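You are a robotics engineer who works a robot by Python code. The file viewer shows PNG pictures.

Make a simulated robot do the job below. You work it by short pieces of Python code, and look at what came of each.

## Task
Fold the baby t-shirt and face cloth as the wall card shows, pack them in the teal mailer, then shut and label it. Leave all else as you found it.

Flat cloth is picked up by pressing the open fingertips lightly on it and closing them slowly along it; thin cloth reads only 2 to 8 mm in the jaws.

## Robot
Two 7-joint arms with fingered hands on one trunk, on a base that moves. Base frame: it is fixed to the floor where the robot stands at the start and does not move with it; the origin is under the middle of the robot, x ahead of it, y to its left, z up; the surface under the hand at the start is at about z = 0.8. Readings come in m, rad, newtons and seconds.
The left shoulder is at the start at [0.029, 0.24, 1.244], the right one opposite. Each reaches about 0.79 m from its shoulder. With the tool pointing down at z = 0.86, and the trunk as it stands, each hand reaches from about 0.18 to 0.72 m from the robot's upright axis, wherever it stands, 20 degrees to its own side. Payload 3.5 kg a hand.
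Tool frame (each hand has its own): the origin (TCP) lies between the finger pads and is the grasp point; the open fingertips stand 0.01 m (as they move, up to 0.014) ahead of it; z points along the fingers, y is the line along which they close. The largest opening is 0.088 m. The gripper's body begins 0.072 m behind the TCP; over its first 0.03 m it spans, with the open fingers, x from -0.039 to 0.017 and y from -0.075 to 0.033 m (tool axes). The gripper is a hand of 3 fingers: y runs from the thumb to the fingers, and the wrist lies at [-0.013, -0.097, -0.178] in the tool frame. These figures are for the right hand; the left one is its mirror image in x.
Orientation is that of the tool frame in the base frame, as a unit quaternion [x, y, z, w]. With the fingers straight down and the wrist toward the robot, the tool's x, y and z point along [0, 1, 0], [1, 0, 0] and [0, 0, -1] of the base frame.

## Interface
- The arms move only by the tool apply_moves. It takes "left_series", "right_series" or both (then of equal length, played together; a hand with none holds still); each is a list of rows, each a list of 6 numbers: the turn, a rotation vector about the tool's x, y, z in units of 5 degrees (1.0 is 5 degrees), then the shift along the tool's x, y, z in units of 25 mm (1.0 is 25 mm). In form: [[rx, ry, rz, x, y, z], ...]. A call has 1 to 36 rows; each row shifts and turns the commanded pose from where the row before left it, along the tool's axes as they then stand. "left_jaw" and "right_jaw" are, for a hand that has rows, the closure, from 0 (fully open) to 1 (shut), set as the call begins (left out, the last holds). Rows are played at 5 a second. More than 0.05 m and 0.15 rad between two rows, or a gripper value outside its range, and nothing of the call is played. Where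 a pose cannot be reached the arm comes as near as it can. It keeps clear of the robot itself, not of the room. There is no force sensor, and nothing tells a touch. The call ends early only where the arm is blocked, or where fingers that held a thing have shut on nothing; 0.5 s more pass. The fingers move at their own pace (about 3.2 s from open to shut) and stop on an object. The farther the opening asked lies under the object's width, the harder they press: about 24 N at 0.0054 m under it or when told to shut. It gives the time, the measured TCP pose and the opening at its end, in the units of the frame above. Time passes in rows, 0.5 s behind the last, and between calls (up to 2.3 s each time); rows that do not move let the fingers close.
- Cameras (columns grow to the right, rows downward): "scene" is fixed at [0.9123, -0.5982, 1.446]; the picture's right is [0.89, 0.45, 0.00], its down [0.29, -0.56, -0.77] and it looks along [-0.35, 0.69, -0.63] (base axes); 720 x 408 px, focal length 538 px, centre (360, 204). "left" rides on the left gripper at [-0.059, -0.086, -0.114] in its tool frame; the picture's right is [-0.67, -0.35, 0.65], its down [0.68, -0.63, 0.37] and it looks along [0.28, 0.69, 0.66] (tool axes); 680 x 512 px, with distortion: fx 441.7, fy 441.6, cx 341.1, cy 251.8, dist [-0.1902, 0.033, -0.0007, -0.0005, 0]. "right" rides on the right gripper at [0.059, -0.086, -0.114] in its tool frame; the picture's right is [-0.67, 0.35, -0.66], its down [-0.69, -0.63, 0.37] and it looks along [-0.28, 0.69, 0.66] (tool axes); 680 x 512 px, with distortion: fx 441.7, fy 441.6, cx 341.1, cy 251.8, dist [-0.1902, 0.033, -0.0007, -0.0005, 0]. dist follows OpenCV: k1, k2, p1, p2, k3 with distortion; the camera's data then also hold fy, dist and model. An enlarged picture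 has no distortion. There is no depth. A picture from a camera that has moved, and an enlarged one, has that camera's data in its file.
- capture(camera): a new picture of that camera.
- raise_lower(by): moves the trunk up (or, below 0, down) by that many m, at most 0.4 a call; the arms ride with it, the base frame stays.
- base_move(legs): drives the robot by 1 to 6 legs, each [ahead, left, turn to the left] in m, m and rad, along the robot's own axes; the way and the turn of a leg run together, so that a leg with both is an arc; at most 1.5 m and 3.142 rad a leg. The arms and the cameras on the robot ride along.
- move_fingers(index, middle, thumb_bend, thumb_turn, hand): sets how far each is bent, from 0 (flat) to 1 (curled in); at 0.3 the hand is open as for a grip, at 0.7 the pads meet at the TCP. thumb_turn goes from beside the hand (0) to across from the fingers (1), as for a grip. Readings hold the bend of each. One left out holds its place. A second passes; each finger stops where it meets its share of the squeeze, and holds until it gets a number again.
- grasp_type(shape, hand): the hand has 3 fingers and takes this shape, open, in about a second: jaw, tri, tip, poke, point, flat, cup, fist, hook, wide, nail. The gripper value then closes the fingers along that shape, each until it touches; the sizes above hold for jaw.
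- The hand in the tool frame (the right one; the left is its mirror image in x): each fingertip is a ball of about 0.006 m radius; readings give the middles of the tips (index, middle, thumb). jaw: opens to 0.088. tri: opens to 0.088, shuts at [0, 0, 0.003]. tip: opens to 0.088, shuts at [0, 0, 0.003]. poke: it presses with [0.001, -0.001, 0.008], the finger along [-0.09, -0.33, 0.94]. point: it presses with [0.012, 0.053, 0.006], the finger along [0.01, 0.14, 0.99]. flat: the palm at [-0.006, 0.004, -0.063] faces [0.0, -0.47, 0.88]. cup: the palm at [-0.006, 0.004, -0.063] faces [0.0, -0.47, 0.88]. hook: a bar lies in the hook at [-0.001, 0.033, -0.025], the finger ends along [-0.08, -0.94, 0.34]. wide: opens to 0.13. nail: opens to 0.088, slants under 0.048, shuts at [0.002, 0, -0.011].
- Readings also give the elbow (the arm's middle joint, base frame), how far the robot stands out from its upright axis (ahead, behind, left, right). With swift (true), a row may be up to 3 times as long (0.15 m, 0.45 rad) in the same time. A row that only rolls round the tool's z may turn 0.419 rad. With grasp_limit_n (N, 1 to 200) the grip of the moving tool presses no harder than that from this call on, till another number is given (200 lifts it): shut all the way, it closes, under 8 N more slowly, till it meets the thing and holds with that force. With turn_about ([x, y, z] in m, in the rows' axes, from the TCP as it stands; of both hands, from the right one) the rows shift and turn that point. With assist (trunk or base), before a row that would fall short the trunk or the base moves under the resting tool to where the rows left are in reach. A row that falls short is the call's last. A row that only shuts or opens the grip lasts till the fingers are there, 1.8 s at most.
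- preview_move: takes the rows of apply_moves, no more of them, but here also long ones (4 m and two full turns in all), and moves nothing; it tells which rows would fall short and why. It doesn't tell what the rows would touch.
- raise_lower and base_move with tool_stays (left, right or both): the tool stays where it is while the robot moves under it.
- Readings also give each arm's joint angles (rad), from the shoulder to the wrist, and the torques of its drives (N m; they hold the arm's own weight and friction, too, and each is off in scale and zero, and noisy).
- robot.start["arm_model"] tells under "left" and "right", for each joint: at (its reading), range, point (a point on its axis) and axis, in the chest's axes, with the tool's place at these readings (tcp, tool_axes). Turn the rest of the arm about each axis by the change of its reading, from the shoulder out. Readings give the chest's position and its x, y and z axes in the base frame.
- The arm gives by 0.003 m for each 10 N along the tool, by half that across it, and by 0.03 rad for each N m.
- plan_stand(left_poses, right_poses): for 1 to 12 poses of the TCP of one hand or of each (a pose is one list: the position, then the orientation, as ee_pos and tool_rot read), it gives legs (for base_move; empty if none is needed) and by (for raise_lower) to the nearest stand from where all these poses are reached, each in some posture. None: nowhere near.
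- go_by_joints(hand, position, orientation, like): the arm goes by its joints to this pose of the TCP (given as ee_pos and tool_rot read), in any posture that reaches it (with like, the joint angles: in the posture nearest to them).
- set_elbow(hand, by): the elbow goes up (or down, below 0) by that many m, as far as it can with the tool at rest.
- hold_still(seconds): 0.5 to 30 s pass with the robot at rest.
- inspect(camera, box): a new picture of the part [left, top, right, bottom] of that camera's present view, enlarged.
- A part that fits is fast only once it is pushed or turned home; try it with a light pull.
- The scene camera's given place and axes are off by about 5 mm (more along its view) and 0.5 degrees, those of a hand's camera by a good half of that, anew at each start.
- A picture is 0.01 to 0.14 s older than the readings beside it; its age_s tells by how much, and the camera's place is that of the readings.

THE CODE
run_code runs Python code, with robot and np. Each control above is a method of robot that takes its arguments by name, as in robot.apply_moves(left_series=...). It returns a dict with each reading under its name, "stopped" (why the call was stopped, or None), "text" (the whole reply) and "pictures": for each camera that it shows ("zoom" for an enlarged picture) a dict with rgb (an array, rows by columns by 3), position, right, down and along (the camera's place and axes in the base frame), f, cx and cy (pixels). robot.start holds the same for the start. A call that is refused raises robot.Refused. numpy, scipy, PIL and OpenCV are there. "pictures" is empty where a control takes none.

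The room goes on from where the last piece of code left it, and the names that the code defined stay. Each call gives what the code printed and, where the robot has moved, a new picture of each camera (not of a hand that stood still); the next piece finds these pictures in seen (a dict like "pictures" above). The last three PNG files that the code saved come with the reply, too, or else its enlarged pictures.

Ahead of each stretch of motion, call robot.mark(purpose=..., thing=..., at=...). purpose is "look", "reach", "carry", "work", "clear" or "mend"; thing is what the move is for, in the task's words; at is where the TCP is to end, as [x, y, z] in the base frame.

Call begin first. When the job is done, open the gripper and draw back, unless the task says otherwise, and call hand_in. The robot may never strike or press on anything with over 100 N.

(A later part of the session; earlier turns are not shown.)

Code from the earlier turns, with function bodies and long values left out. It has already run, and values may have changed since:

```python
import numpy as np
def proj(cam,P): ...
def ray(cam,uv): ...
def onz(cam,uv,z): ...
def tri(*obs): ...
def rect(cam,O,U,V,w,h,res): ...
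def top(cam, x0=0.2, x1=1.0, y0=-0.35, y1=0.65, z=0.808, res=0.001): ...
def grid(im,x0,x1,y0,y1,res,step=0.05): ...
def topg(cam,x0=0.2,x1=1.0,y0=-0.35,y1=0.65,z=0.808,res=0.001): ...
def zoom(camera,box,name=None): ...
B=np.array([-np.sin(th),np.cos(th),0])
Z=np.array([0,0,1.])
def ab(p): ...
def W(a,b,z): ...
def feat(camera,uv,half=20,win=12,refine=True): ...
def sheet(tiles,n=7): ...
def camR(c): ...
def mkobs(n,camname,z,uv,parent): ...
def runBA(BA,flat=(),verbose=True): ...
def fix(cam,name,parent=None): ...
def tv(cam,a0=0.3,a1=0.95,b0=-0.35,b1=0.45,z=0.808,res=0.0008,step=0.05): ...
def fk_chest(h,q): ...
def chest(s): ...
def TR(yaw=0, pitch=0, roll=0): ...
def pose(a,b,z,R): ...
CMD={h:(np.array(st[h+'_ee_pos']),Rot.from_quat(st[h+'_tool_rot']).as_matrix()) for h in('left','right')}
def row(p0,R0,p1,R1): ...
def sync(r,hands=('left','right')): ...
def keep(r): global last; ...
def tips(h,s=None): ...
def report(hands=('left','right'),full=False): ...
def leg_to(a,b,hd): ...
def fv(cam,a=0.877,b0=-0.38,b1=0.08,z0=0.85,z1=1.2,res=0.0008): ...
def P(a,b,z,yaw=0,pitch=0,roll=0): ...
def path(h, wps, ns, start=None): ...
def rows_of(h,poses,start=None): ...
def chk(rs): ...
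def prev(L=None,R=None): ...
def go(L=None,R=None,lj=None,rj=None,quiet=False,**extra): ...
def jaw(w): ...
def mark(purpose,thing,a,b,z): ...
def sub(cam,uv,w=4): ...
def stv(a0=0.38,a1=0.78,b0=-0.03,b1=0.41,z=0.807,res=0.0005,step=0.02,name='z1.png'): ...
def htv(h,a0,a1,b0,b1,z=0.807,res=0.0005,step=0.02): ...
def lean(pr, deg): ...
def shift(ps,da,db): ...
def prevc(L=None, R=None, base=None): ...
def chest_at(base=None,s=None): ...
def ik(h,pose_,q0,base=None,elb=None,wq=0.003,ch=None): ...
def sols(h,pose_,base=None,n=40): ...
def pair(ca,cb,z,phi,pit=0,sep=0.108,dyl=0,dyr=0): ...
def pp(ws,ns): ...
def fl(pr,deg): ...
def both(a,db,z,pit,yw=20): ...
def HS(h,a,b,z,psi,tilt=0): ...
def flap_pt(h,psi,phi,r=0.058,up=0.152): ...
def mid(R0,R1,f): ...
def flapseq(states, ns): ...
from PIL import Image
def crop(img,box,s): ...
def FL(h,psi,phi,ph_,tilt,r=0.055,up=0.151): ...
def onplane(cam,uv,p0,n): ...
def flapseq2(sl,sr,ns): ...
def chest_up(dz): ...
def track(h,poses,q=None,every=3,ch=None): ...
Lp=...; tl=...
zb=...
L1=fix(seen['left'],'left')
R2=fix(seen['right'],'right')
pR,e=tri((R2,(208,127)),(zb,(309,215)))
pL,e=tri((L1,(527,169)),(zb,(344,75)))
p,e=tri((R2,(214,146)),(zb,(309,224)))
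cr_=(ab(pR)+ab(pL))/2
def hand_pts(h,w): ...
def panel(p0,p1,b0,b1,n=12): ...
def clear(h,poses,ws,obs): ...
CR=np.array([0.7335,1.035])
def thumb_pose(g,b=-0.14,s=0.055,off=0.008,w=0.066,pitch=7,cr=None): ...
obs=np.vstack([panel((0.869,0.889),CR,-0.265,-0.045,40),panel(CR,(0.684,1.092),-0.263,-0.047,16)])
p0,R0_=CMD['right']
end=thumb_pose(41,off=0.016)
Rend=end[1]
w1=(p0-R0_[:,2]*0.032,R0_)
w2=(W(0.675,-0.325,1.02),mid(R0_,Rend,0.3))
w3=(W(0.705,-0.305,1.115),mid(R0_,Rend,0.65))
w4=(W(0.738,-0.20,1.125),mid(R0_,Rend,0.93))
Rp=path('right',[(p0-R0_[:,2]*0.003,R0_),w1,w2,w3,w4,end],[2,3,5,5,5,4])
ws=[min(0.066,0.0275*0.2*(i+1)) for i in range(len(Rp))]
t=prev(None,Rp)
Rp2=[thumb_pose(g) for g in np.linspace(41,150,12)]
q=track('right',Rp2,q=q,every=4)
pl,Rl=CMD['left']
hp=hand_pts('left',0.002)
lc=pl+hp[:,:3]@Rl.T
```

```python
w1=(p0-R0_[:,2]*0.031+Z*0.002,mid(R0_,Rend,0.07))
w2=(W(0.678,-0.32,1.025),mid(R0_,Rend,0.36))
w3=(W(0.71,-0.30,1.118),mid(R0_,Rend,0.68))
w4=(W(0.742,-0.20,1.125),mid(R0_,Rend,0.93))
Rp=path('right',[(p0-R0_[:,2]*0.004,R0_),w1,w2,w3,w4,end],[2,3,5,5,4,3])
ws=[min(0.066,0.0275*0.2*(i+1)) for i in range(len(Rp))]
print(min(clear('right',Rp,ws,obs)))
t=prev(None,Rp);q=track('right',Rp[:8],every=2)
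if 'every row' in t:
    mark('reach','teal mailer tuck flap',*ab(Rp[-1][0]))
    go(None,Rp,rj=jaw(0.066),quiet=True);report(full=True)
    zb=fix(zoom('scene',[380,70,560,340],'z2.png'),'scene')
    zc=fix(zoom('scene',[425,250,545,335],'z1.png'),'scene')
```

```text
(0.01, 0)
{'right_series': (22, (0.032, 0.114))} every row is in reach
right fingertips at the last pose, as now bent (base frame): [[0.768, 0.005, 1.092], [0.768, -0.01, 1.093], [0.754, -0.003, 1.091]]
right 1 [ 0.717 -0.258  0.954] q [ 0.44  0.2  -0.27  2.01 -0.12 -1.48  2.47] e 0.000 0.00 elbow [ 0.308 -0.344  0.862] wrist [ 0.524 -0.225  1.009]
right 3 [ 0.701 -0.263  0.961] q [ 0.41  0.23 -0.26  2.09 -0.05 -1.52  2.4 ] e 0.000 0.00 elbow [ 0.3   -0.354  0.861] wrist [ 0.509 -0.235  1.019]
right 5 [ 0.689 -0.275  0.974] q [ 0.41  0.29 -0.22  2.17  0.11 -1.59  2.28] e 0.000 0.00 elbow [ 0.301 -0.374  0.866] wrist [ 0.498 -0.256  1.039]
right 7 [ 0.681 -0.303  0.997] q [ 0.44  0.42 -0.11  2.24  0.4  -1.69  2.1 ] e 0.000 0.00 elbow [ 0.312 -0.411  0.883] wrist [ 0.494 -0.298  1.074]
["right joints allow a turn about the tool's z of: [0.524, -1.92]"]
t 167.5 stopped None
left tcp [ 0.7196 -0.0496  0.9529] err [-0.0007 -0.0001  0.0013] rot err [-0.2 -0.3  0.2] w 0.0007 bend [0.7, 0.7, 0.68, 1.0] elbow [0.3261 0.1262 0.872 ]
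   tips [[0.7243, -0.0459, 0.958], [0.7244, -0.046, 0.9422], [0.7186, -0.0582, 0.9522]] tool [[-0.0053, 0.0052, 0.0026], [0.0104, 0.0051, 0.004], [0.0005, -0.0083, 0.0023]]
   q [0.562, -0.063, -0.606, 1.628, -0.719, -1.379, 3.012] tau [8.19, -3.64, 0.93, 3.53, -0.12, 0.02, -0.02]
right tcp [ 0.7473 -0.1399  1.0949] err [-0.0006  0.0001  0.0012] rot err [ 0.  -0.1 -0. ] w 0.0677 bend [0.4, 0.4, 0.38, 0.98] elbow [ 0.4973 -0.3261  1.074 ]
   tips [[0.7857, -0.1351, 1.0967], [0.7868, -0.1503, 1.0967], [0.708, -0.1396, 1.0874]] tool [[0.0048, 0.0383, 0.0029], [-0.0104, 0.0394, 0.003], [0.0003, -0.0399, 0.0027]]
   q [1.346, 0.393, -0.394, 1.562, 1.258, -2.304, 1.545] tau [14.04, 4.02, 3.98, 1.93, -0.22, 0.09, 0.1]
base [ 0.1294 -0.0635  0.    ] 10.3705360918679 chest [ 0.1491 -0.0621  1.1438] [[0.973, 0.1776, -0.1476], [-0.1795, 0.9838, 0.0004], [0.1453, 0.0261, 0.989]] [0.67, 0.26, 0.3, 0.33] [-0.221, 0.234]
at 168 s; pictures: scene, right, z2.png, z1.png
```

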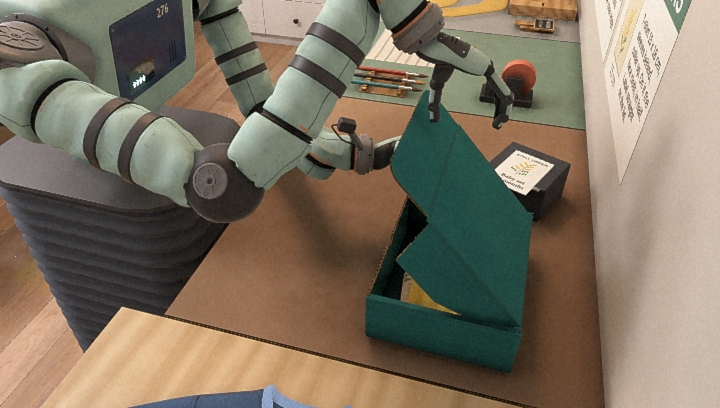

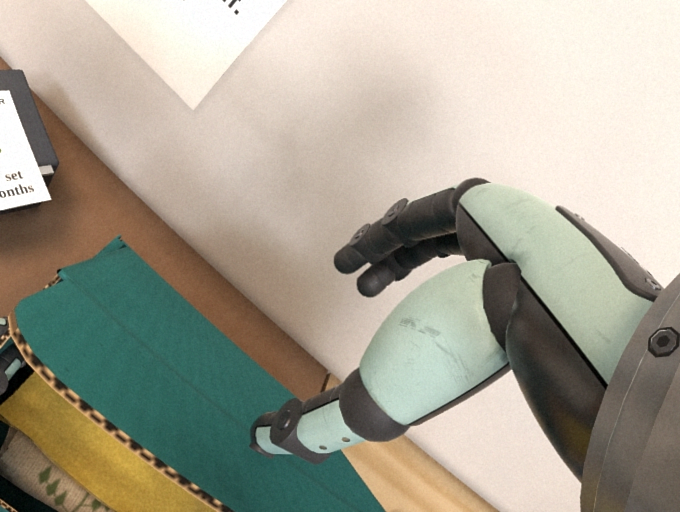

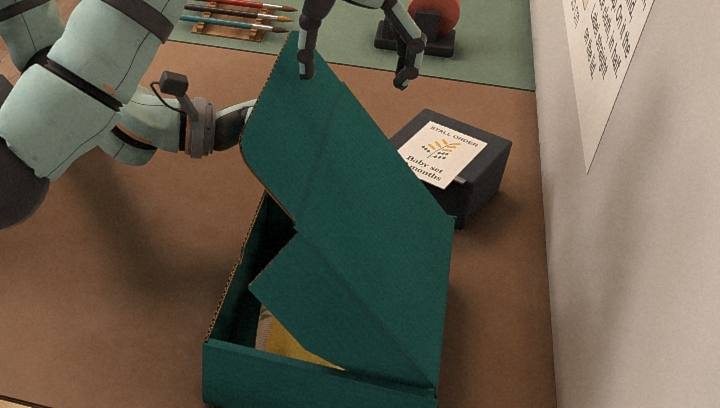

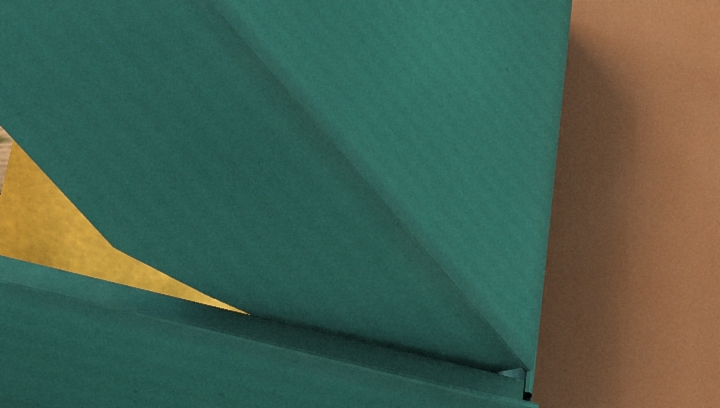

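```python
zd=fix(zoom('scene',[350,190,550,385],'z1.png'),'scene')
R2=fix(seen['right'],'right');S2=fix(seen['scene'],'scene')
cl=robot.capture(camera='left')['pictures']['left'];L1=fix(cl,'left');Image.fromarray(cl['rgb']).save('z2.png')
p,e=tri((R2,(58,270)),(zb,(346,85)));print('lid corner L',ab(p),e)
p,e=tri((R2,(122,238)),(zb,(455,218)));print('hinge L',ab(p),e)
print('lid corner R',ab(onz(zb,(296,226),1.035)))
for nm,uv,z in [('FRt',(367,298),0.886),('FRb',(366,337),0.8),('BRb',(513,371),0.8),('BRt',(521.5,333),0.886)]: print(nm,ab(onz(S2,uv,z)))
```

```text
lid corner L [ 0.7337 -0.0532  1.03  ] [0.0012, 0.0012]
hinge L [ 0.866  -0.0481  0.8877] [0.0003, 0.0003]
lid corner R [ 0.7286 -0.2789  1.035 ]
FRt [ 0.6597 -0.2891  0.886 ]
FRb [ 0.6589 -0.2889  0.8   ]
BRb [ 0.8679 -0.2858  0.8   ]
BRt [ 0.8634 -0.2888  0.886 ]
at 168 s; pictures: z1.png, z2.png
```

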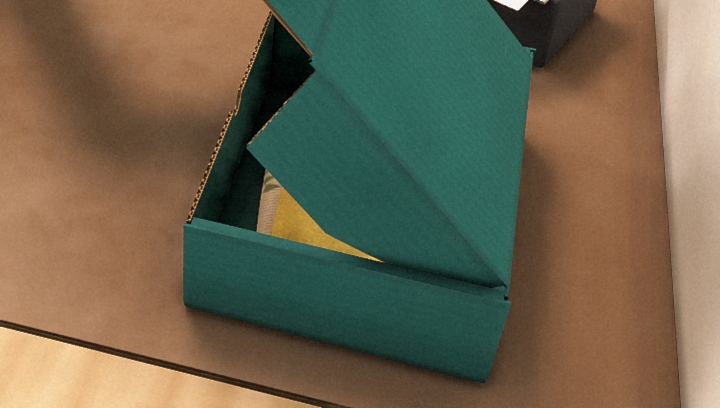

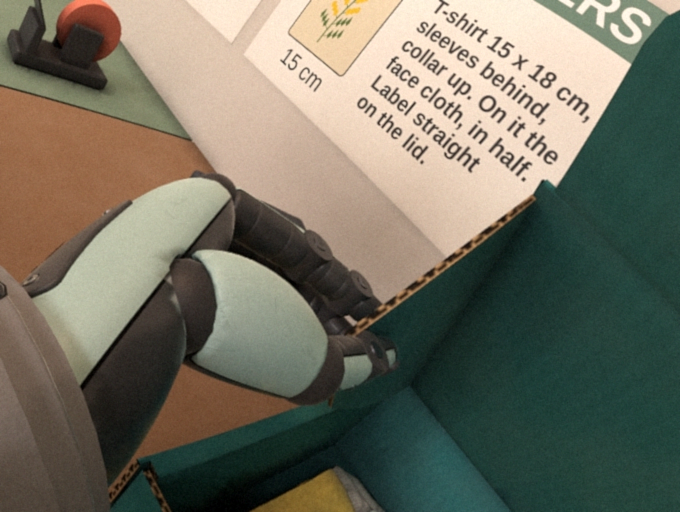

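```python
CR=np.array([0.731,1.033])
gs=[43,48,56,66,77,88,99,109,118,124,128]
offs=[0.012,0.009]+[0.008]*9
Rp=[thumb_pose(g,off=o,s=0.057,pitch=7+3*i/10) for i,(g,o) in enumerate(zip(gs,offs))]
t=prev(None,Rp)
if 'every row' in t:
    mark('work','teal mailer tuck flap',*ab(Rp[-1][0]))
    go(None,Rp,quiet=True);report(full=True)
    zb=fix(zoom('scene',[340,130,560,380],'z1.png'),'scene')
    cl=robot.capture(camera='left')['pictures']['left'];L1=fix(cl,'left');Image.fromarray(cl['rgb']).save('z2.png')
```

```text
{'right_series': (11, (0.011, 0.005))} every row is in reach
right fingertips at the last pose, as now bent (base frame): [[0.77, 0.004, 1.018], [0.772, -0.011, 1.018], [0.694, -0.015, 1.004]]
["right joints allow a turn about the tool's z of: [1.047, -2.793]"]
t 170.2 stopped None
left tcp [ 0.72   -0.0497  0.9515] err [-0.0003 -0.0002 -0.0001] rot err [-0.1  0.   0.3] w 0.0 bend [0.71, 0.71, 0.7, 1.0] elbow [0.3261 0.1262 0.872 ]
   tips [[0.7243, -0.0467, 0.9562], [0.7238, -0.047, 0.9417], [0.7199, -0.0578, 0.9509]] tool [[-0.0049, 0.0044, 0.0025], [0.0096, 0.0039, 0.0034], [0.0003, -0.0076, 0.003]]
   q [0.562, -0.061, -0.606, 1.627, -0.719, -1.377, 3.014] tau [12.07, -4.68, 0.93, 7.1, -1.39, 0.23, 0.22]
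right tcp [ 0.7186 -0.1404  1.0164] err [-0.0007 -0.0004  0.0034] rot err [ 0.4 -0.1 -0. ] w 0.0636 bend [0.4, 0.4, 0.42, 1.0] elbow [ 0.4691 -0.3525  1.011 ]
   tips [[0.7568, -0.1356, 1.0199], [0.7579, -0.1508, 1.02], [0.6805, -0.1423, 1.0076]] tool [[0.0048, 0.0383, 0.0029], [-0.0104, 0.0394, 0.003], [-0.0019, -0.039, 0.0023]]
   q [1.119, 0.417, -0.489, 1.785, 1.098, -2.196, 1.58] tau [10.09, 2.65, 2.24, 1.16, 0.06, 0.21, 0.1]
base [ 0.1294 -0.0635  0.    ] 10.3705360918679 chest [ 0.1494 -0.0623  1.1438] [[0.973, 0.1775, -0.1478], [-0.1794, 0.9838, 0.0005], [0.1455, 0.026, 0.989]] [0.64, 0.26, 0.3, 0.36] [-0.221, 0.234]
at 170 s; pictures: scene, right, z1.png, z2.png
```

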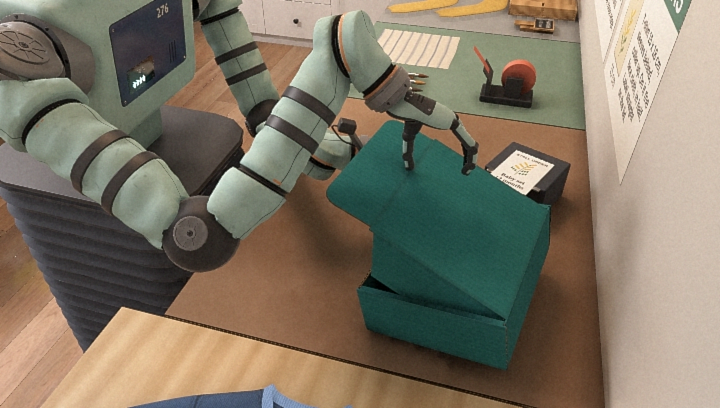

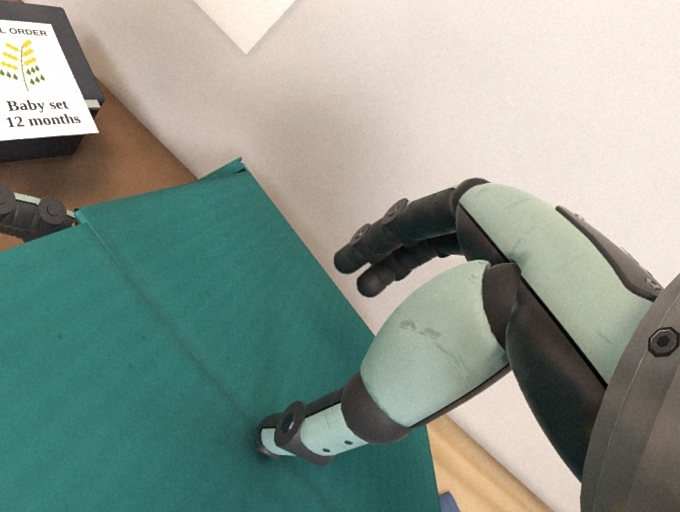

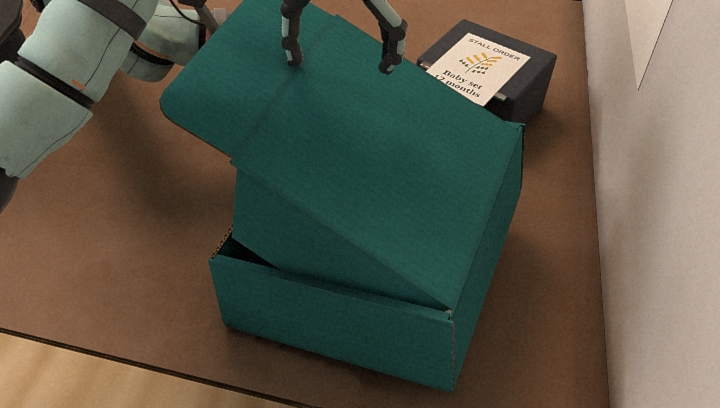

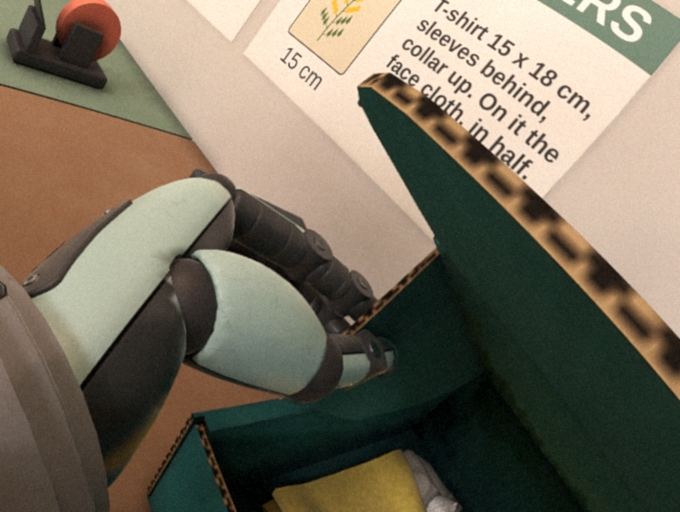

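```python
R2=fix(seen['right'],'right');S2=fix(seen['scene'],'scene')
p,e=tri((R2,(77,211)),(zb,(337,15)));print('lid corner L',ab(p),e)
p,e=tri((L1,(437,244)),(zb,(337,15)));print('lid corner L',ab(p),e)
p,e=tri((R2,(242,159)),(zb,(524,124)));print('hinge L',ab(p),e)
print('FRb',ab(onz(zb,(226,326),0.8)))
for nm,uv in [('FRb',(226,326)),('FRt',(210,260)),('BRt',(455,320)),('BRb',(454,390)),('lid corner R',(231,161)),('tuck R',(165,110))]:
    print(nm,[ab(onplane(zb,uv,W(0.7,b,1),B)).round(3) for b in(-0.28,-0.29,-0.30)])
zr=fix(zoom('left',[130,380,520,512],'z3.png'),'left',cl)
```

```text
lid corner L [ 0.6993 -0.0505  0.9995] [0.001, 0.001]
lid corner L [ 0.7001 -0.0518  0.9987] [0.0021, 0.0021]
hinge L [ 0.8848 -0.0727  0.9286] [0.0004, 0.0004]
FRb [ 0.658  -0.2757  0.8   ]
FRb [array([ 0.659, -0.28 ,  0.806]), array([ 0.662, -0.29 ,  0.819]), array([ 0.665, -0.3  ,  0.833])]
FRt [array([ 0.644, -0.28 ,  0.889]), array([ 0.647, -0.29 ,  0.9  ]), array([ 0.65 , -0.3  ,  0.912])]
BRt [array([ 0.847, -0.28 ,  0.883]), array([ 0.845, -0.29 ,  0.895]), array([ 0.844, -0.3  ,  0.907])]
BRb [array([ 0.861, -0.28 ,  0.794]), array([ 0.86 , -0.29 ,  0.807]), array([ 0.858, -0.3  ,  0.821])]
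lid corner R [array([ 0.661, -0.28 ,  1.004]), array([ 0.664, -0.29 ,  1.014]), array([ 0.666, -0.3  ,  1.023])]
tuck R [array([ 0.61 , -0.28 ,  1.042]), array([ 0.614, -0.29 ,  1.05 ]), array([ 0.618, -0.3  ,  1.059])]
at 170 s; pictures: z3.png
```

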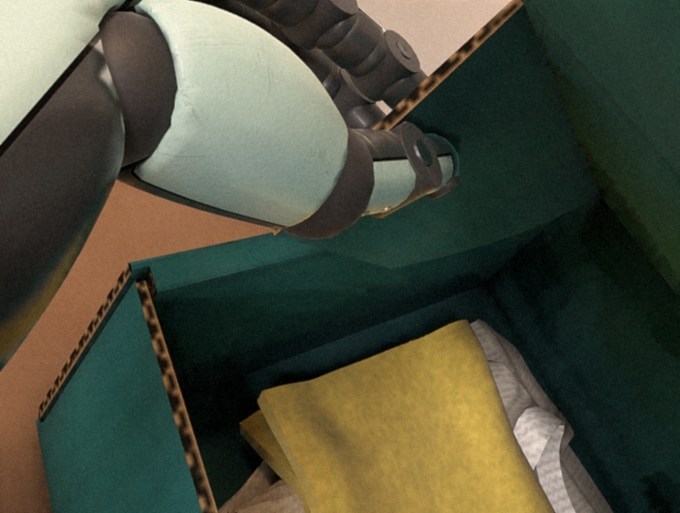

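```python
def thumb_at(a,b,z,w=0.066,pitch=7,yaw=0,roll=0):
    R=TR(yaw,pitch,roll);return (W(a,b,z)-R@np.array([0,-w/2-0.006,0.002]),R)
Rp=path('right',[thumb_at(0.686,-0.138,1.035,pitch=8),thumb_at(0.700,-0.122,1.075,pitch=5),thumb_at(0.712,-0.085,1.098,pitch=2)],[5,5,4])
t=prev(None,Rp)
if 'every row' in t:
    mark('mend','teal mailer',*ab(Rp[-1][0]))
    go(None,Rp,quiet=True);report(full=True)
    zb=fix(zoom('scene',[340,100,560,380],'z1.png'),'scene')
    cl=robot.capture(camera='left')['pictures']['left'];L1=fix(cl,'left');Image.fromarray(cl['rgb']).save('z2.png')
```

```text
{'right_series': (14, (0.014, 0.016))} every row is in reach
right fingertips at the last pose, as now bent (base frame): [[0.791, 0.064, 1.101], [0.793, 0.049, 1.101], [0.715, 0.044, 1.098]]
["right joints allow a turn about the tool's z of: [1.047, -1.745]"]
t 173.7 stopped None
left tcp [ 0.7196 -0.0498  0.9526] err [-0.0006 -0.0003  0.001 ] rot err [-0.2 -0.1  0.2] w 0.0 bend [0.71, 0.7, 0.7, 1.0] elbow [0.3261 0.1262 0.872 ]
   tips [[0.724, -0.0461, 0.9577], [0.723, -0.0473, 0.9444], [0.72, -0.0577, 0.9532]] tool [[-0.0053, 0.0051, 0.0022], [0.008, 0.0036, 0.0029], [-0.0009, -0.0072, 0.0032]]
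   q [0.562, -0.063, -0.606, 1.63, -0.717, -1.379, 3.011] tau [8.42, -2.99, 1.24, 3.96, -0.4, -0.07, 0.05]
right tcp [ 0.7506 -0.0849  1.103 ] err [-0.0003  0.0001  0.0016] rot err [-0.3 -0.2 -0.2] w 0.0672 bend [0.4, 0.4, 0.39, 0.98] elbow [ 0.5044 -0.2766  1.104 ]
   tips [[0.789, -0.08, 1.1016], [0.7901, -0.0952, 1.1016], [0.7108, -0.0838, 1.0977]] tool [[0.0048, 0.0383, 0.0029], [-0.0104, 0.0394, 0.003], [0.0012, -0.04, 0.0037]]
   q [1.484, 0.269, -0.426, 1.342, 1.276, -2.32, 1.583] tau [14.88, 3.27, 3.89, 2.49, -0.17, -0.01, 0.09]
base [ 0.1294 -0.0635  0.    ] 10.3705360918679 chest [ 0.1494 -0.062   1.1438] [[0.973, 0.1775, -0.1478], [-0.1794, 0.9838, 0.0003], [0.1454, 0.0263, 0.989]] [0.68, 0.26, 0.3, 0.3] [-0.221, 0.234]
at 174 s; pictures: scene, right, z1.png, z2.png
```

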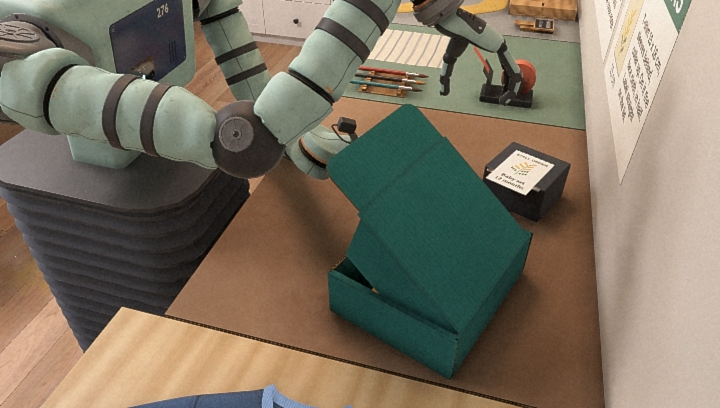

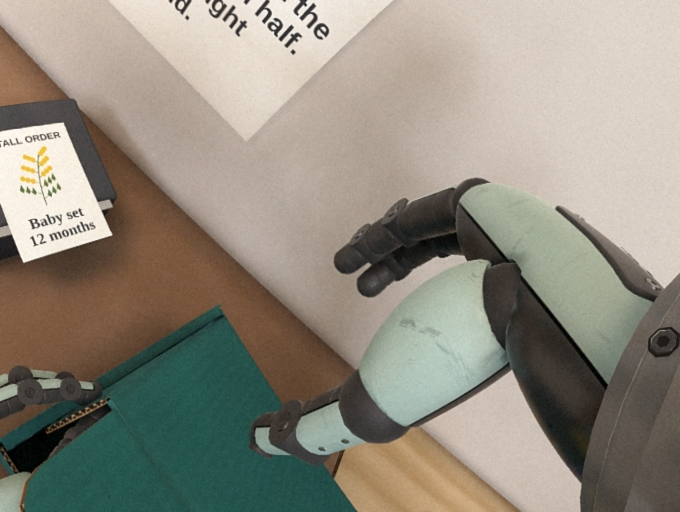

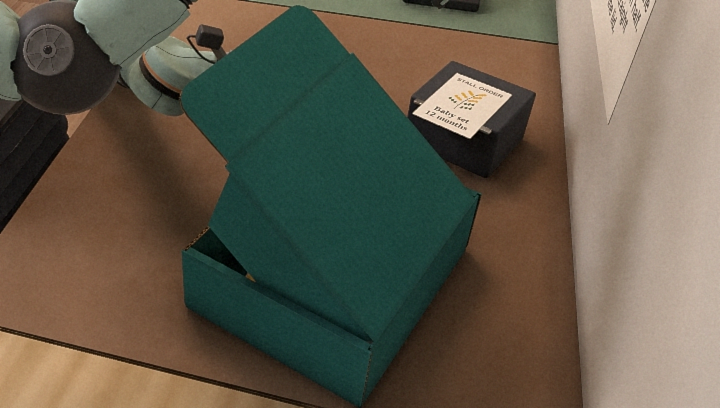

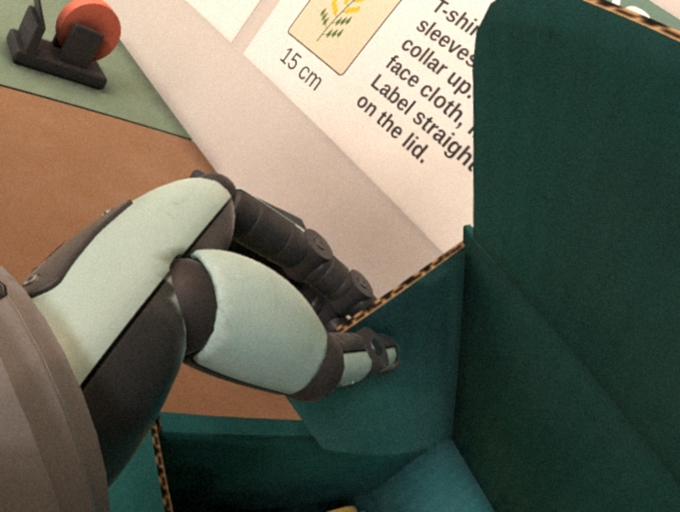

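```python
R2=fix(seen['right'],'right');S2=fix(seen['scene'],'scene')
p,e=tri((R2,(106,399)),(zb,(355,54)));print('lid corner L',ab(p),e)
p,e=tri((L1,(467,227)),(zb,(355,54)));print('lid corner L',ab(p),e)
p,e=tri((R2,(219,306)),(zb,(481,194)));print('rim BL',ab(p),e)
p,e=tri((R2,(224,315)),(zb,(472,196)));print('hinge L',ab(p),e)
for nm,uv,z in [('FRt',(182,250),0.886),('FRb',(185,308),0.8),('BRb',(361,407),0.8),('BRt',(372,348),0.886),('lid corner R',(225,166),1.025)]: print(nm,ab(onz(zb,uv,z)))
zd=fix(zoom('scene',[315,215,545,390],'z3.png'),'scene')
```

```text
lid corner L [ 0.7142 -0.0499  1.006 ] [0.0015, 0.0015]
lid corner L [ 0.7157 -0.0509  1.0063] [0.0008, 0.0008]
rim BL [ 0.8681 -0.0925  0.8861] [0.0008, 0.0008]
hinge L [ 0.8605 -0.1005  0.8893] [0.0012, 0.0012]
FRt [ 0.5929 -0.2581  0.886 ]
FRb [ 0.5932 -0.2592  0.8   ]
BRb [ 0.7879 -0.3231  0.8   ]
BRt [ 0.7878 -0.3206  0.886 ]
lid corner R [ 0.6441 -0.2814  1.025 ]
at 174 s; pictures: z3.png
```

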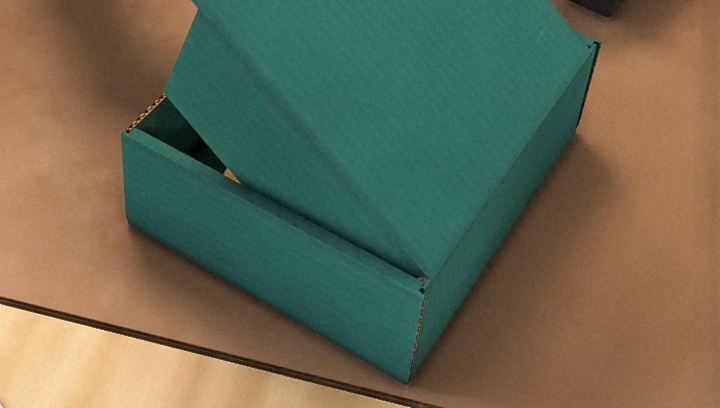

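```python
BOX=dict(o=np.array([0.8605,-0.1005]),yaw=-18.7)
def bx_axes():
    y=np.radians(BOX['yaw']);return np.array([np.cos(y),np.sin(y)]),np.array([-np.sin(y),np.cos(y)])
def BW(u,v,z):
    U,V=bx_axes();q=BOX['o']+u*U+v*V;return W(q[0],q[1],z)
def uvz(p):
    U,V=bx_axes();q=ab(p);d=q[:2]-BOX['o'];return np.array([d@U,d@V,q[2]]).round(4)
def bdir(i):
    return BW(*np.eye(3)[i])-BW(0,0,0)
for nm,uv,z in [('FRt',(182,250),0.886),('FRb',(185,308),0.8),('BRb',(361,407),0.8),('BRt',(372,348),0.886)]: print(nm,uvz(onz(zb,uv,z)))
print('corner L',uvz(W(0.715,-0.0505,1.006)),'pinch',uvz(W(0.722,-0.052,0.952)))
for uv in [(225,166),(228,160),(205,133),(186,110)]: print('R edge',uvz(onplane(zb,uv,BW(0,-0.2215,1),bdir(1))))
for uv in [(355,54),(349,49),(330,28),(310,9)]: print('L edge',uvz(onplane(zb,uv,BW(0,-0.002,1),bdir(1))))
for uv in [(467,227),(474,228),(476,120),(478,30)]: print('L edge (left cam)',uvz(onplane(L1,uv,BW(0,-0.002,1),bdir(1))))
for uv in [(106,399),(108,410),(60,447),(25,477)]: print('L edge (right cam)',uvz(onplane(R2,uv,BW(0,-0.002,1),bdir(1))))
```

```text
FRt [-0.203  -0.2351  0.886 ]
FRb [-0.2023 -0.2361  0.8   ]
BRb [ 0.0026 -0.2341  0.8   ]
BRt [ 0.0017 -0.2318  0.886 ]
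corner L [-0.1538  0.0007  1.006 ] pinch [-0.1467  0.0015  0.952 ]
R edge [-0.1608 -0.2215  1.0049]
R edge [-0.1576 -0.2215  1.0132]
R edge [-0.1817 -0.2215  1.0317]
R edge [-0.2015 -0.2215  1.0477]
L edge [-0.1519 -0.002   1.0089]
L edge [-0.1592 -0.002   1.0123]
L edge [-0.1833 -0.002   1.0291]
L edge [-0.2084 -0.002   1.0432]
L edge (left cam) [-0.156 -0.002  1.006]
L edge (left cam) [-0.1529 -0.002   1.007 ]
L edge (left cam) [-0.1844 -0.002   1.0297]
L edge (left cam) [-0.2024 -0.002   1.0437]
L edge (right cam) [-0.1374 -0.002   0.942 ]
L edge (right cam) [-0.1699 -0.002   1.0475]
L edge (right cam) [-0.1943 -0.002   1.0668]
L edge (right cam) [-0.2092 -0.002   1.0864]
at 174 s; pictures: none, as the robot has not moved
```

```python
CRB=np.array([-0.156,1.008])
def thumbB(g,v,s=0.06,off=0.008,w=0.066,pitch=2,yaw=-10,cr=None,roll=0):
    cr=CRB if cr is None else cr;g=np.radians(g)
    T=BW(cr[0]-s*np.sin(g)+off*np.cos(g),v,cr[1]+s*np.cos(g)+off*np.sin(g));R=TR(yaw,pitch,roll)
    return (T-R@np.array([0,-w/2-0.006,0.003]),R)
def hh(PP,pl=None,wl=0.002,wr=0.066):
    pl,Rl=pl or CMD['left'];hp=hand_pts('left',wl);lc=pl+hp[:,:3]@Rl.T
    return [round(float((np.linalg.norm((p+hand_pts('right',wr)[:,:3]@R.T)[:,None]-lc[None],axis=2)-hp[None,:,3]-hp[:,None,3]).min()),3) for p,R in PP]
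for yw in(-19,-10,0): print(yw,hh([thumbB(g,-0.028,yaw=yw) for g in(52,80,95,105,115)]))
Ra=path('right',[thumbB(50,-0.03,s=0.062,off=0.022,yaw=-10),thumbB(52,-0.028,s=0.065,off=0.009,yaw=-12)],[4,2])
Rb=[thumbB(g,-0.028,s=s,yaw=-12) for g,s in zip([56,61,67,73,78,81],[0.065,0.0645,0.064,0.063,0.0625,0.062])]
Rc=[thumbB(g,-0.028,s=s,yaw=-12) for g,s in zip([88,96,104],[0.061,0.06,0.059])]
prev(None,Ra+Rb+Rc)
Rp=Ra+Rb;Lp=[CMD['left']]*len(Rp)
t=prev(Lp,Rp)
if 'every row' in t:
    mark('work','teal mailer tuck flap',*ab(Rp[-1][0]))
    go(Lp,Rp,lj=1,quiet=True,grasp_limit_n=22);report(full=True)
    zb=fix(zoom('scene',[300,100,560,390],'z1.png'),'scene')
```

```text
-19 [0.05, 0.032, 0.027, 0.021, 0.014]
-10 [0.05, 0.032, 0.027, 0.021, 0.014]
0 [0.05, 0.032, 0.027, 0.021, 0.014]
{'right_series': (15, (0.016, 0.052))} every row is in reach
right fingertips at the last pose, as now bent (base frame): [[0.725, 0.063, 1.005], [0.725, 0.048, 1.005], [0.646, 0.061, 1.002]]
{'left_series': (12, (0.0, 0.0)), 'right_series': (12, (0.016, 0.052))} every row is in reach
left fingertips at the last pose, as now bent (base frame): [[0.722, 0.085, 0.957], [0.721, 0.084, 0.943], [0.719, 0.073, 0.953]]
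right fingertips at the last pose, as now bent (base frame): [[0.724, 0.063, 1.029], [0.724, 0.048, 1.029], [0.645, 0.061, 1.026]]
["left joints allow a turn about the tool's z of: [4.887, -0.175]", "right joints allow a turn about the tool's z of: [1.047, -2.618]"]
t 176.6 stopped None
left tcp [ 0.7195 -0.0497  0.9517] err [-0.0007 -0.0002  0.0001] rot err [-0.2 -0.1  0.2] w 0.0 bend [0.71, 0.71, 0.7, 1.0] elbow [0.3261 0.1262 0.871 ]
   tips [[0.7235, -0.0488, 0.9536], [0.7233, -0.0463, 0.9395], [0.7195, -0.056, 0.9506]] tool [[-0.0022, 0.0023, 0.0032], [0.012, 0.0045, 0.0033], [0.0009, -0.0059, 0.0024]]
   q [0.562, -0.061, -0.607, 1.63, -0.719, -1.377, 3.012] tau [11.59, -4.17, 1.98, 5.93, -1.29, -0.06, 0.22]
right tcp [ 0.6849 -0.0658  1.0327] err [-0.0001  0.      0.0027] rot err [-0.1  0.2  0.1] w 0.0665 bend [0.4, 0.4, 0.4, 0.98] elbow [ 0.5021 -0.3057  1.087 ]
   tips [[0.7234, -0.0692, 1.0312], [0.7213, -0.0843, 1.0311], [0.6462, -0.0563, 1.0275]] tool [[0.0048, 0.0383, 0.0029], [-0.0104, 0.0394, 0.003], [0.0012, -0.04, 0.0037]]
   q [1.428, 0.374, -0.773, 1.63, 1.566, -2.524, 2.286] tau [11.95, 3.51, 3.79, 0.44, -0.12, -0.23, -0.04]
base [ 0.1294 -0.0635  0.    ] 10.3705360918679 chest [ 0.1496 -0.0619  1.1433] [[0.9729, 0.1775, -0.1485], [-0.1794, 0.9838, 0.0002], [0.1461, 0.0265, 0.9889]] [0.61, 0.26, 0.3, 0.32] [-0.221, 0.234]
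at 177 s; pictures: scene, right, z1.png
```

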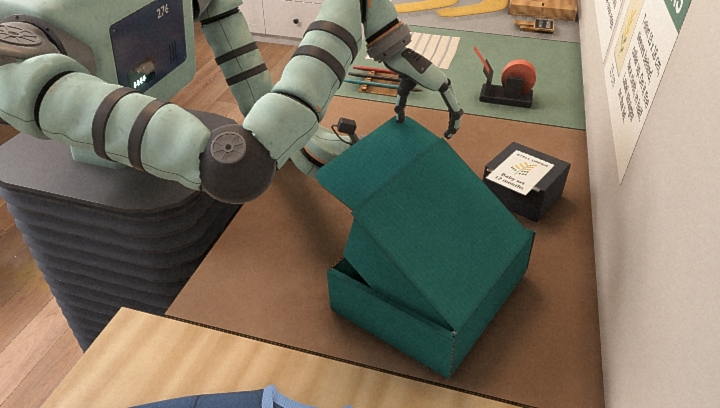

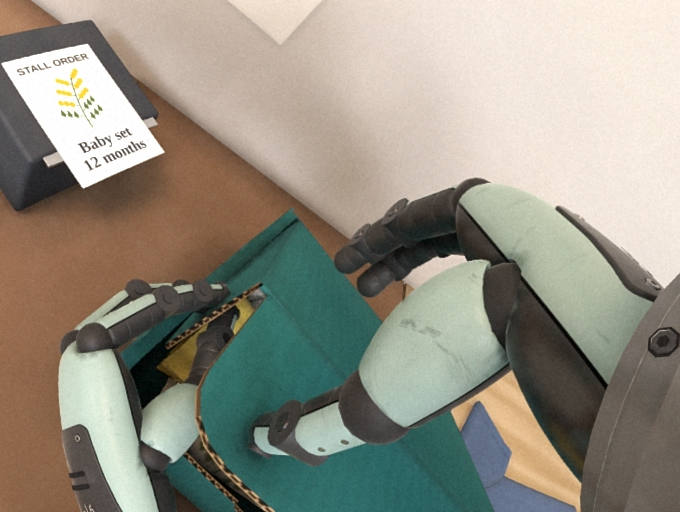

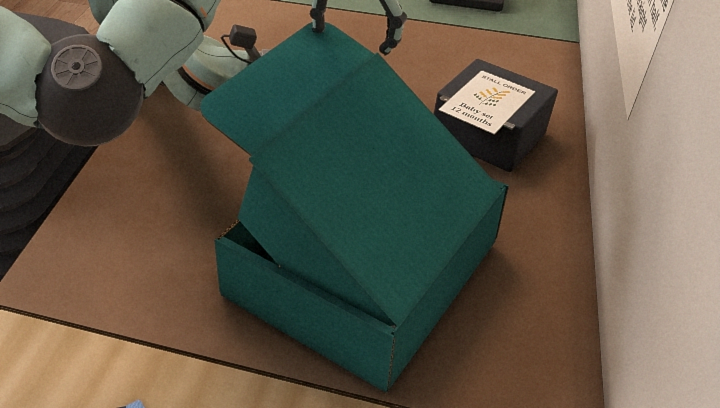

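```python
R2=fix(seen['right'],'right')
p,e=tri((R2,(258,285)),(zb,(381,56)));print('lid corner L',uvz(p),e)
p,e=tri((R2,(292,209)),(zb,(509,187)));print('rim BL',uvz(p),e)
for nm,uv,z in [('FRt',(216,240),0.886),('FRb',(220,295),0.8),('BRb',(387,391),0.8),('BRt',(395,333),0.886)]: print(nm,uvz(onz(zb,uv,z)))
for uv in [(249,160),(251,154),(228,137),(205,119)]: print('R edge',uvz(onplane(zb,uv,BW(0,-0.2215,1),bdir(1))))
for uv in [(374,53),(355,40),(335,27)]: print('L edge',uvz(onplane(zb,uv,BW(0,-0.002,1),bdir(1))))
cl=robot.capture(camera='left')['pictures']['left'];L1=fix(cl,'left');Image.fromarray(cl['rgb']).save('z2.png')
```

```text
lid corner L [-0.1573  0.0024  0.999 ] [0.0015, 0.0015]
rim BL [0.0098 0.0073 0.8918] [0.0, 0.0]
FRt [-0.2043 -0.2336  0.886 ]
FRb [-0.2035 -0.2329  0.8   ]
BRb [-0.     -0.2333  0.8   ]
BRt [-0.0033 -0.2313  0.886 ]
R edge [-0.1705 -0.2215  1.0005]
R edge [-0.1682 -0.2215  1.0087]
R edge [-0.1938 -0.2215  1.0164]
R edge [-0.2199 -0.2215  1.0254]
L edge [-0.1626 -0.002   1.0039]
L edge [-0.1868 -0.002   1.0117]
L edge [-0.2127 -0.002   1.0192]
at 177 s; pictures: z2.png
```

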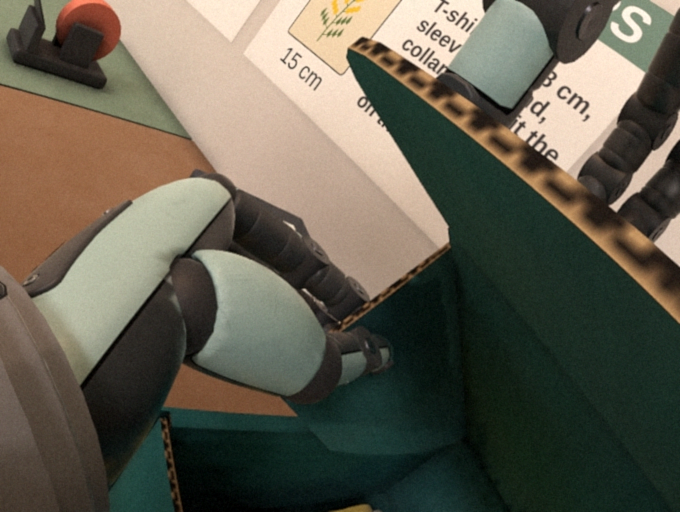

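```python
CRB=np.array([-0.1595,1.0015])
print(uvz(CMD['right'][0]+CMD['right'][1]@np.array([0,-0.039,0.003])),uvz(thumbB(76,-0.028,s=0.0615,yaw=-12)[0]+TR(-12,2)@np.array([0,-0.039,0.003])))
Rp=[thumbB(g,-0.028,s=s,yaw=-12) for g,s in zip([79,84,90,96,101,104],[0.061,0.060,0.059,0.058,0.0575,0.057])]
print(hh(Rp))
t=prev(None,Rp)
if 'every row' in t:
    go(None,Rp,quiet=True);report(full=True)
    zb=fix(zoom('scene',[300,100,560,390],'z1.png'),'scene')
    cl=robot.capture(camera='left')['pictures']['left'];L1=fix(cl,'left');Image.fromarray(cl['rgb']).save('z2.png')
```

```text
[-0.216  -0.028   1.0256] [-0.2172 -0.028   1.0241]
[0.029, 0.027, 0.025, 0.022, 0.018, 0.017]
{'right_series': (6, (0.006, 0.0))} every row is in reach
right fingertips at the last pose, as now bent (base frame): [[0.724, 0.063, 1.0], [0.723, 0.048, 1.0], [0.645, 0.061, 0.996]]
["right joints allow a turn about the tool's z of: [1.047, -2.793]"]
t 178.3 stopped None
left tcp [ 0.7198 -0.0496  0.9518] err [-0.0005 -0.0001  0.0002] rot err [-0.1 -0.1  0.1] w 0.0 bend [0.71, 0.71, 0.7, 1.0] elbow [0.3261 0.1262 0.872 ]
   tips [[0.7248, -0.0486, 0.9575], [0.7237, -0.0472, 0.9444], [0.7191, -0.0562, 0.9511]] tool [[-0.006, 0.0029, 0.0038], [0.0071, 0.0037, 0.0034], [0.0005, -0.0063, 0.0019]]
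   q [0.562, -0.063, -0.606, 1.628, -0.719, -1.377, 3.014] tau [11.04, -3.51, 1.73, 6.01, -1.36, -0.08, 0.19]
right tcp [ 0.6838 -0.0648  1.0023] err [-0.0004  0.0008  0.0025] rot err [-0.1  0.2  0.1] w 0.0674 bend [0.4, 0.4, 0.39, 0.99] elbow [ 0.4974 -0.3089  1.067 ]
   tips [[0.7224, -0.0682, 1.0008], [0.7203, -0.0832, 1.0007], [0.645, -0.0567, 0.9977]] tool [[0.0048, 0.0383, 0.0029], [-0.0104, 0.0394, 0.003], [-0.0002, -0.0398, 0.0031]]
   q [1.365, 0.363, -0.801, 1.642, 1.463, -2.452, 2.244] tau [11.23, 3.04, 3.6, 0.54, -0.21, -0.34, -0.04]
base [ 0.1294 -0.0635  0.    ] 10.3705360918679 chest [ 0.1496 -0.0618  1.1434] [[0.9729, 0.1775, -0.1483], [-0.1795, 0.9838, 0.0001], [0.1459, 0.0266, 0.9889]] [0.61, 0.26, 0.3, 0.32] [-0.221, 0.234]
at 178 s; pictures: scene, right, z1.png, z2.png
```

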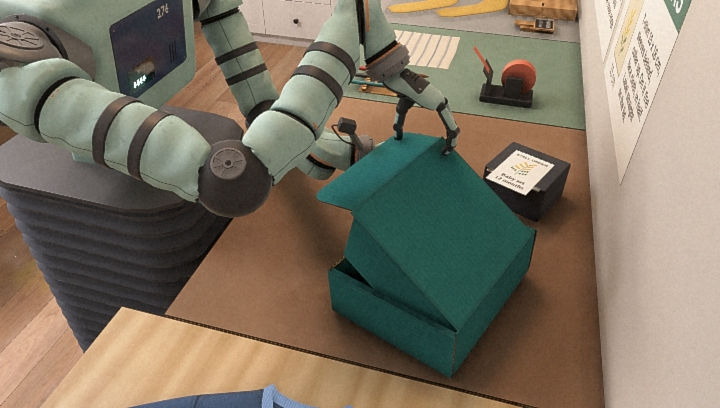

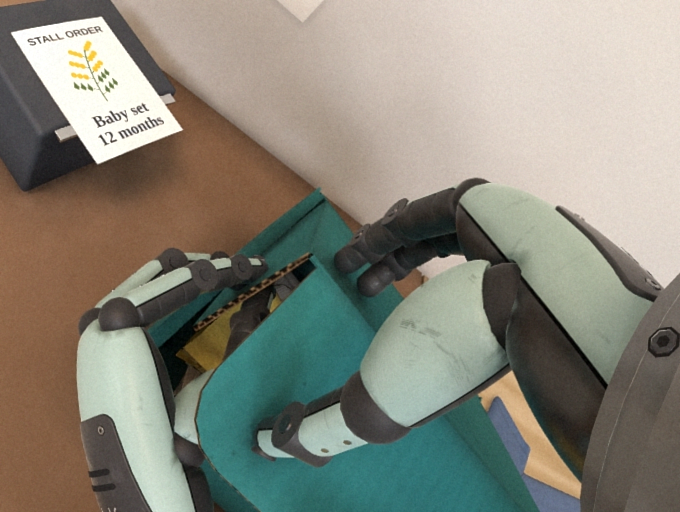

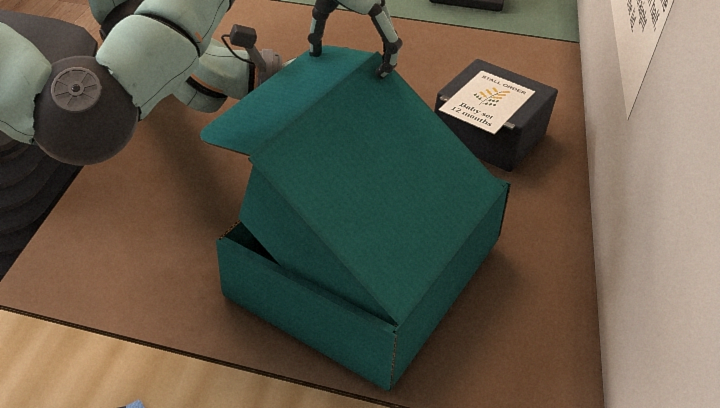

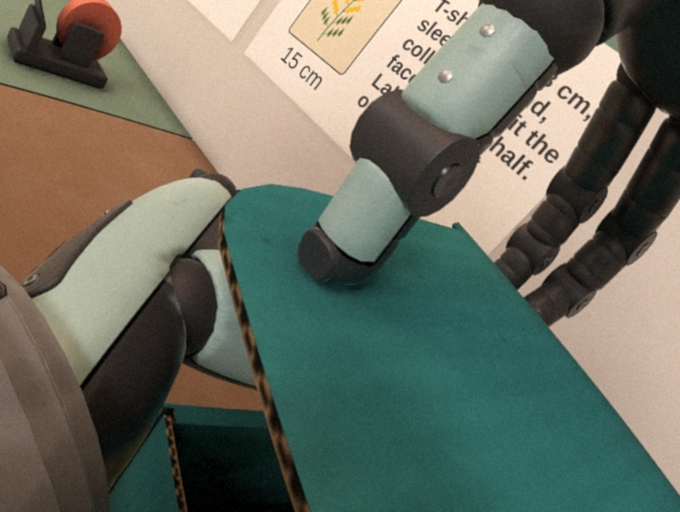

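```python
Rp=path('right',[thumbB(92,-0.036,s=0.058,yaw=-13,pitch=1,w=0.078),thumbB(84,-0.075,s=0.061,yaw=-16,pitch=-2,w=0.084),thumbB(84,-0.11,s=0.062,yaw=-18.7,pitch=-4,w=0.084)],[3,3,3])
print(hh(Rp,wr=0.084))
t=prev(None,Rp)
if 'every row' in t:
    mark('work','teal mailer tuck flap',*ab(Rp[-1][0]))
    go(None,Rp,rj=jaw(0.084),quiet=True);report(full=True)
    zb=fix(zoom('scene',[300,100,560,390],'z1.png'),'scene')
    cl=robot.capture(camera='left')['pictures']['left'];L1=fix(cl,'left');Image.fromarray(cl['rgb']).save('z2.png')
```

```text
[0.014, 0.019, 0.021, 0.016, 0.009, 0.006, 0.008, 0.013, 0.017]
{'right_series': (9, (0.016, 0.028))} every row is in reach
right fingertips at the last pose, as now bent (base frame): [[0.717, -0.028, 1.011], [0.715, -0.043, 1.011], [0.638, -0.023, 1.016]]
["right joints allow a turn about the tool's z of: [1.222, -2.618]"]
t 180.6 stopped None
left tcp [ 0.7198 -0.0498  0.9521] err [-0.0004 -0.0003  0.0005] rot err [-0.1 -0.1  0.3] w 0.0 bend [0.71, 0.71, 0.7, 1.0] elbow [0.3261 0.1262 0.872 ]
   tips [[0.7242, -0.0478, 0.9556], [0.7227, -0.0468, 0.9424], [0.7192, -0.0563, 0.9514]] tool [[-0.0038, 0.0035, 0.003], [0.0096, 0.0038, 0.0024], [0.0005, -0.0063, 0.0019]]
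   q [0.562, -0.061, -0.606, 1.63, -0.719, -1.379, 3.012] tau [9.9, -4.32, 1.17, 5.09, -0.75, 0.02, 0.13]
right tcp [ 0.6623 -0.1503  1.0169] err [ 0.0003 -0.0009  0.0013] rot err [-0.  -0.   0.1] w 0.0749 bend [0.32, 0.32, 0.38, 0.98] elbow [ 0.4907 -0.3951  1.117 ]
   tips [[0.7076, -0.1608, 1.0107], [0.7043, -0.1751, 1.0099], [0.6214, -0.1347, 1.0195]] tool [[0.0047, 0.0465, 0.003], [-0.0099, 0.0481, 0.0037], [0.0016, -0.0439, 0.0004]]
   q [1.428, 0.695, -0.888, 1.824, 1.829, -2.447, 2.436] tau [12.96, 3.66, 5.07, 0.28, -0.12, -0.27, 0.04]
base [ 0.1294 -0.0635  0.    ] 10.3705360918679 chest [ 0.1497 -0.0623  1.1434] [[0.9729, 0.1775, -0.1484], [-0.1795, 0.9838, 0.0005], [0.1461, 0.0262, 0.9889]] [0.6, 0.26, 0.3, 0.4] [-0.221, 0.234]
at 181 s; pictures: scene, right, z1.png, z2.png
```

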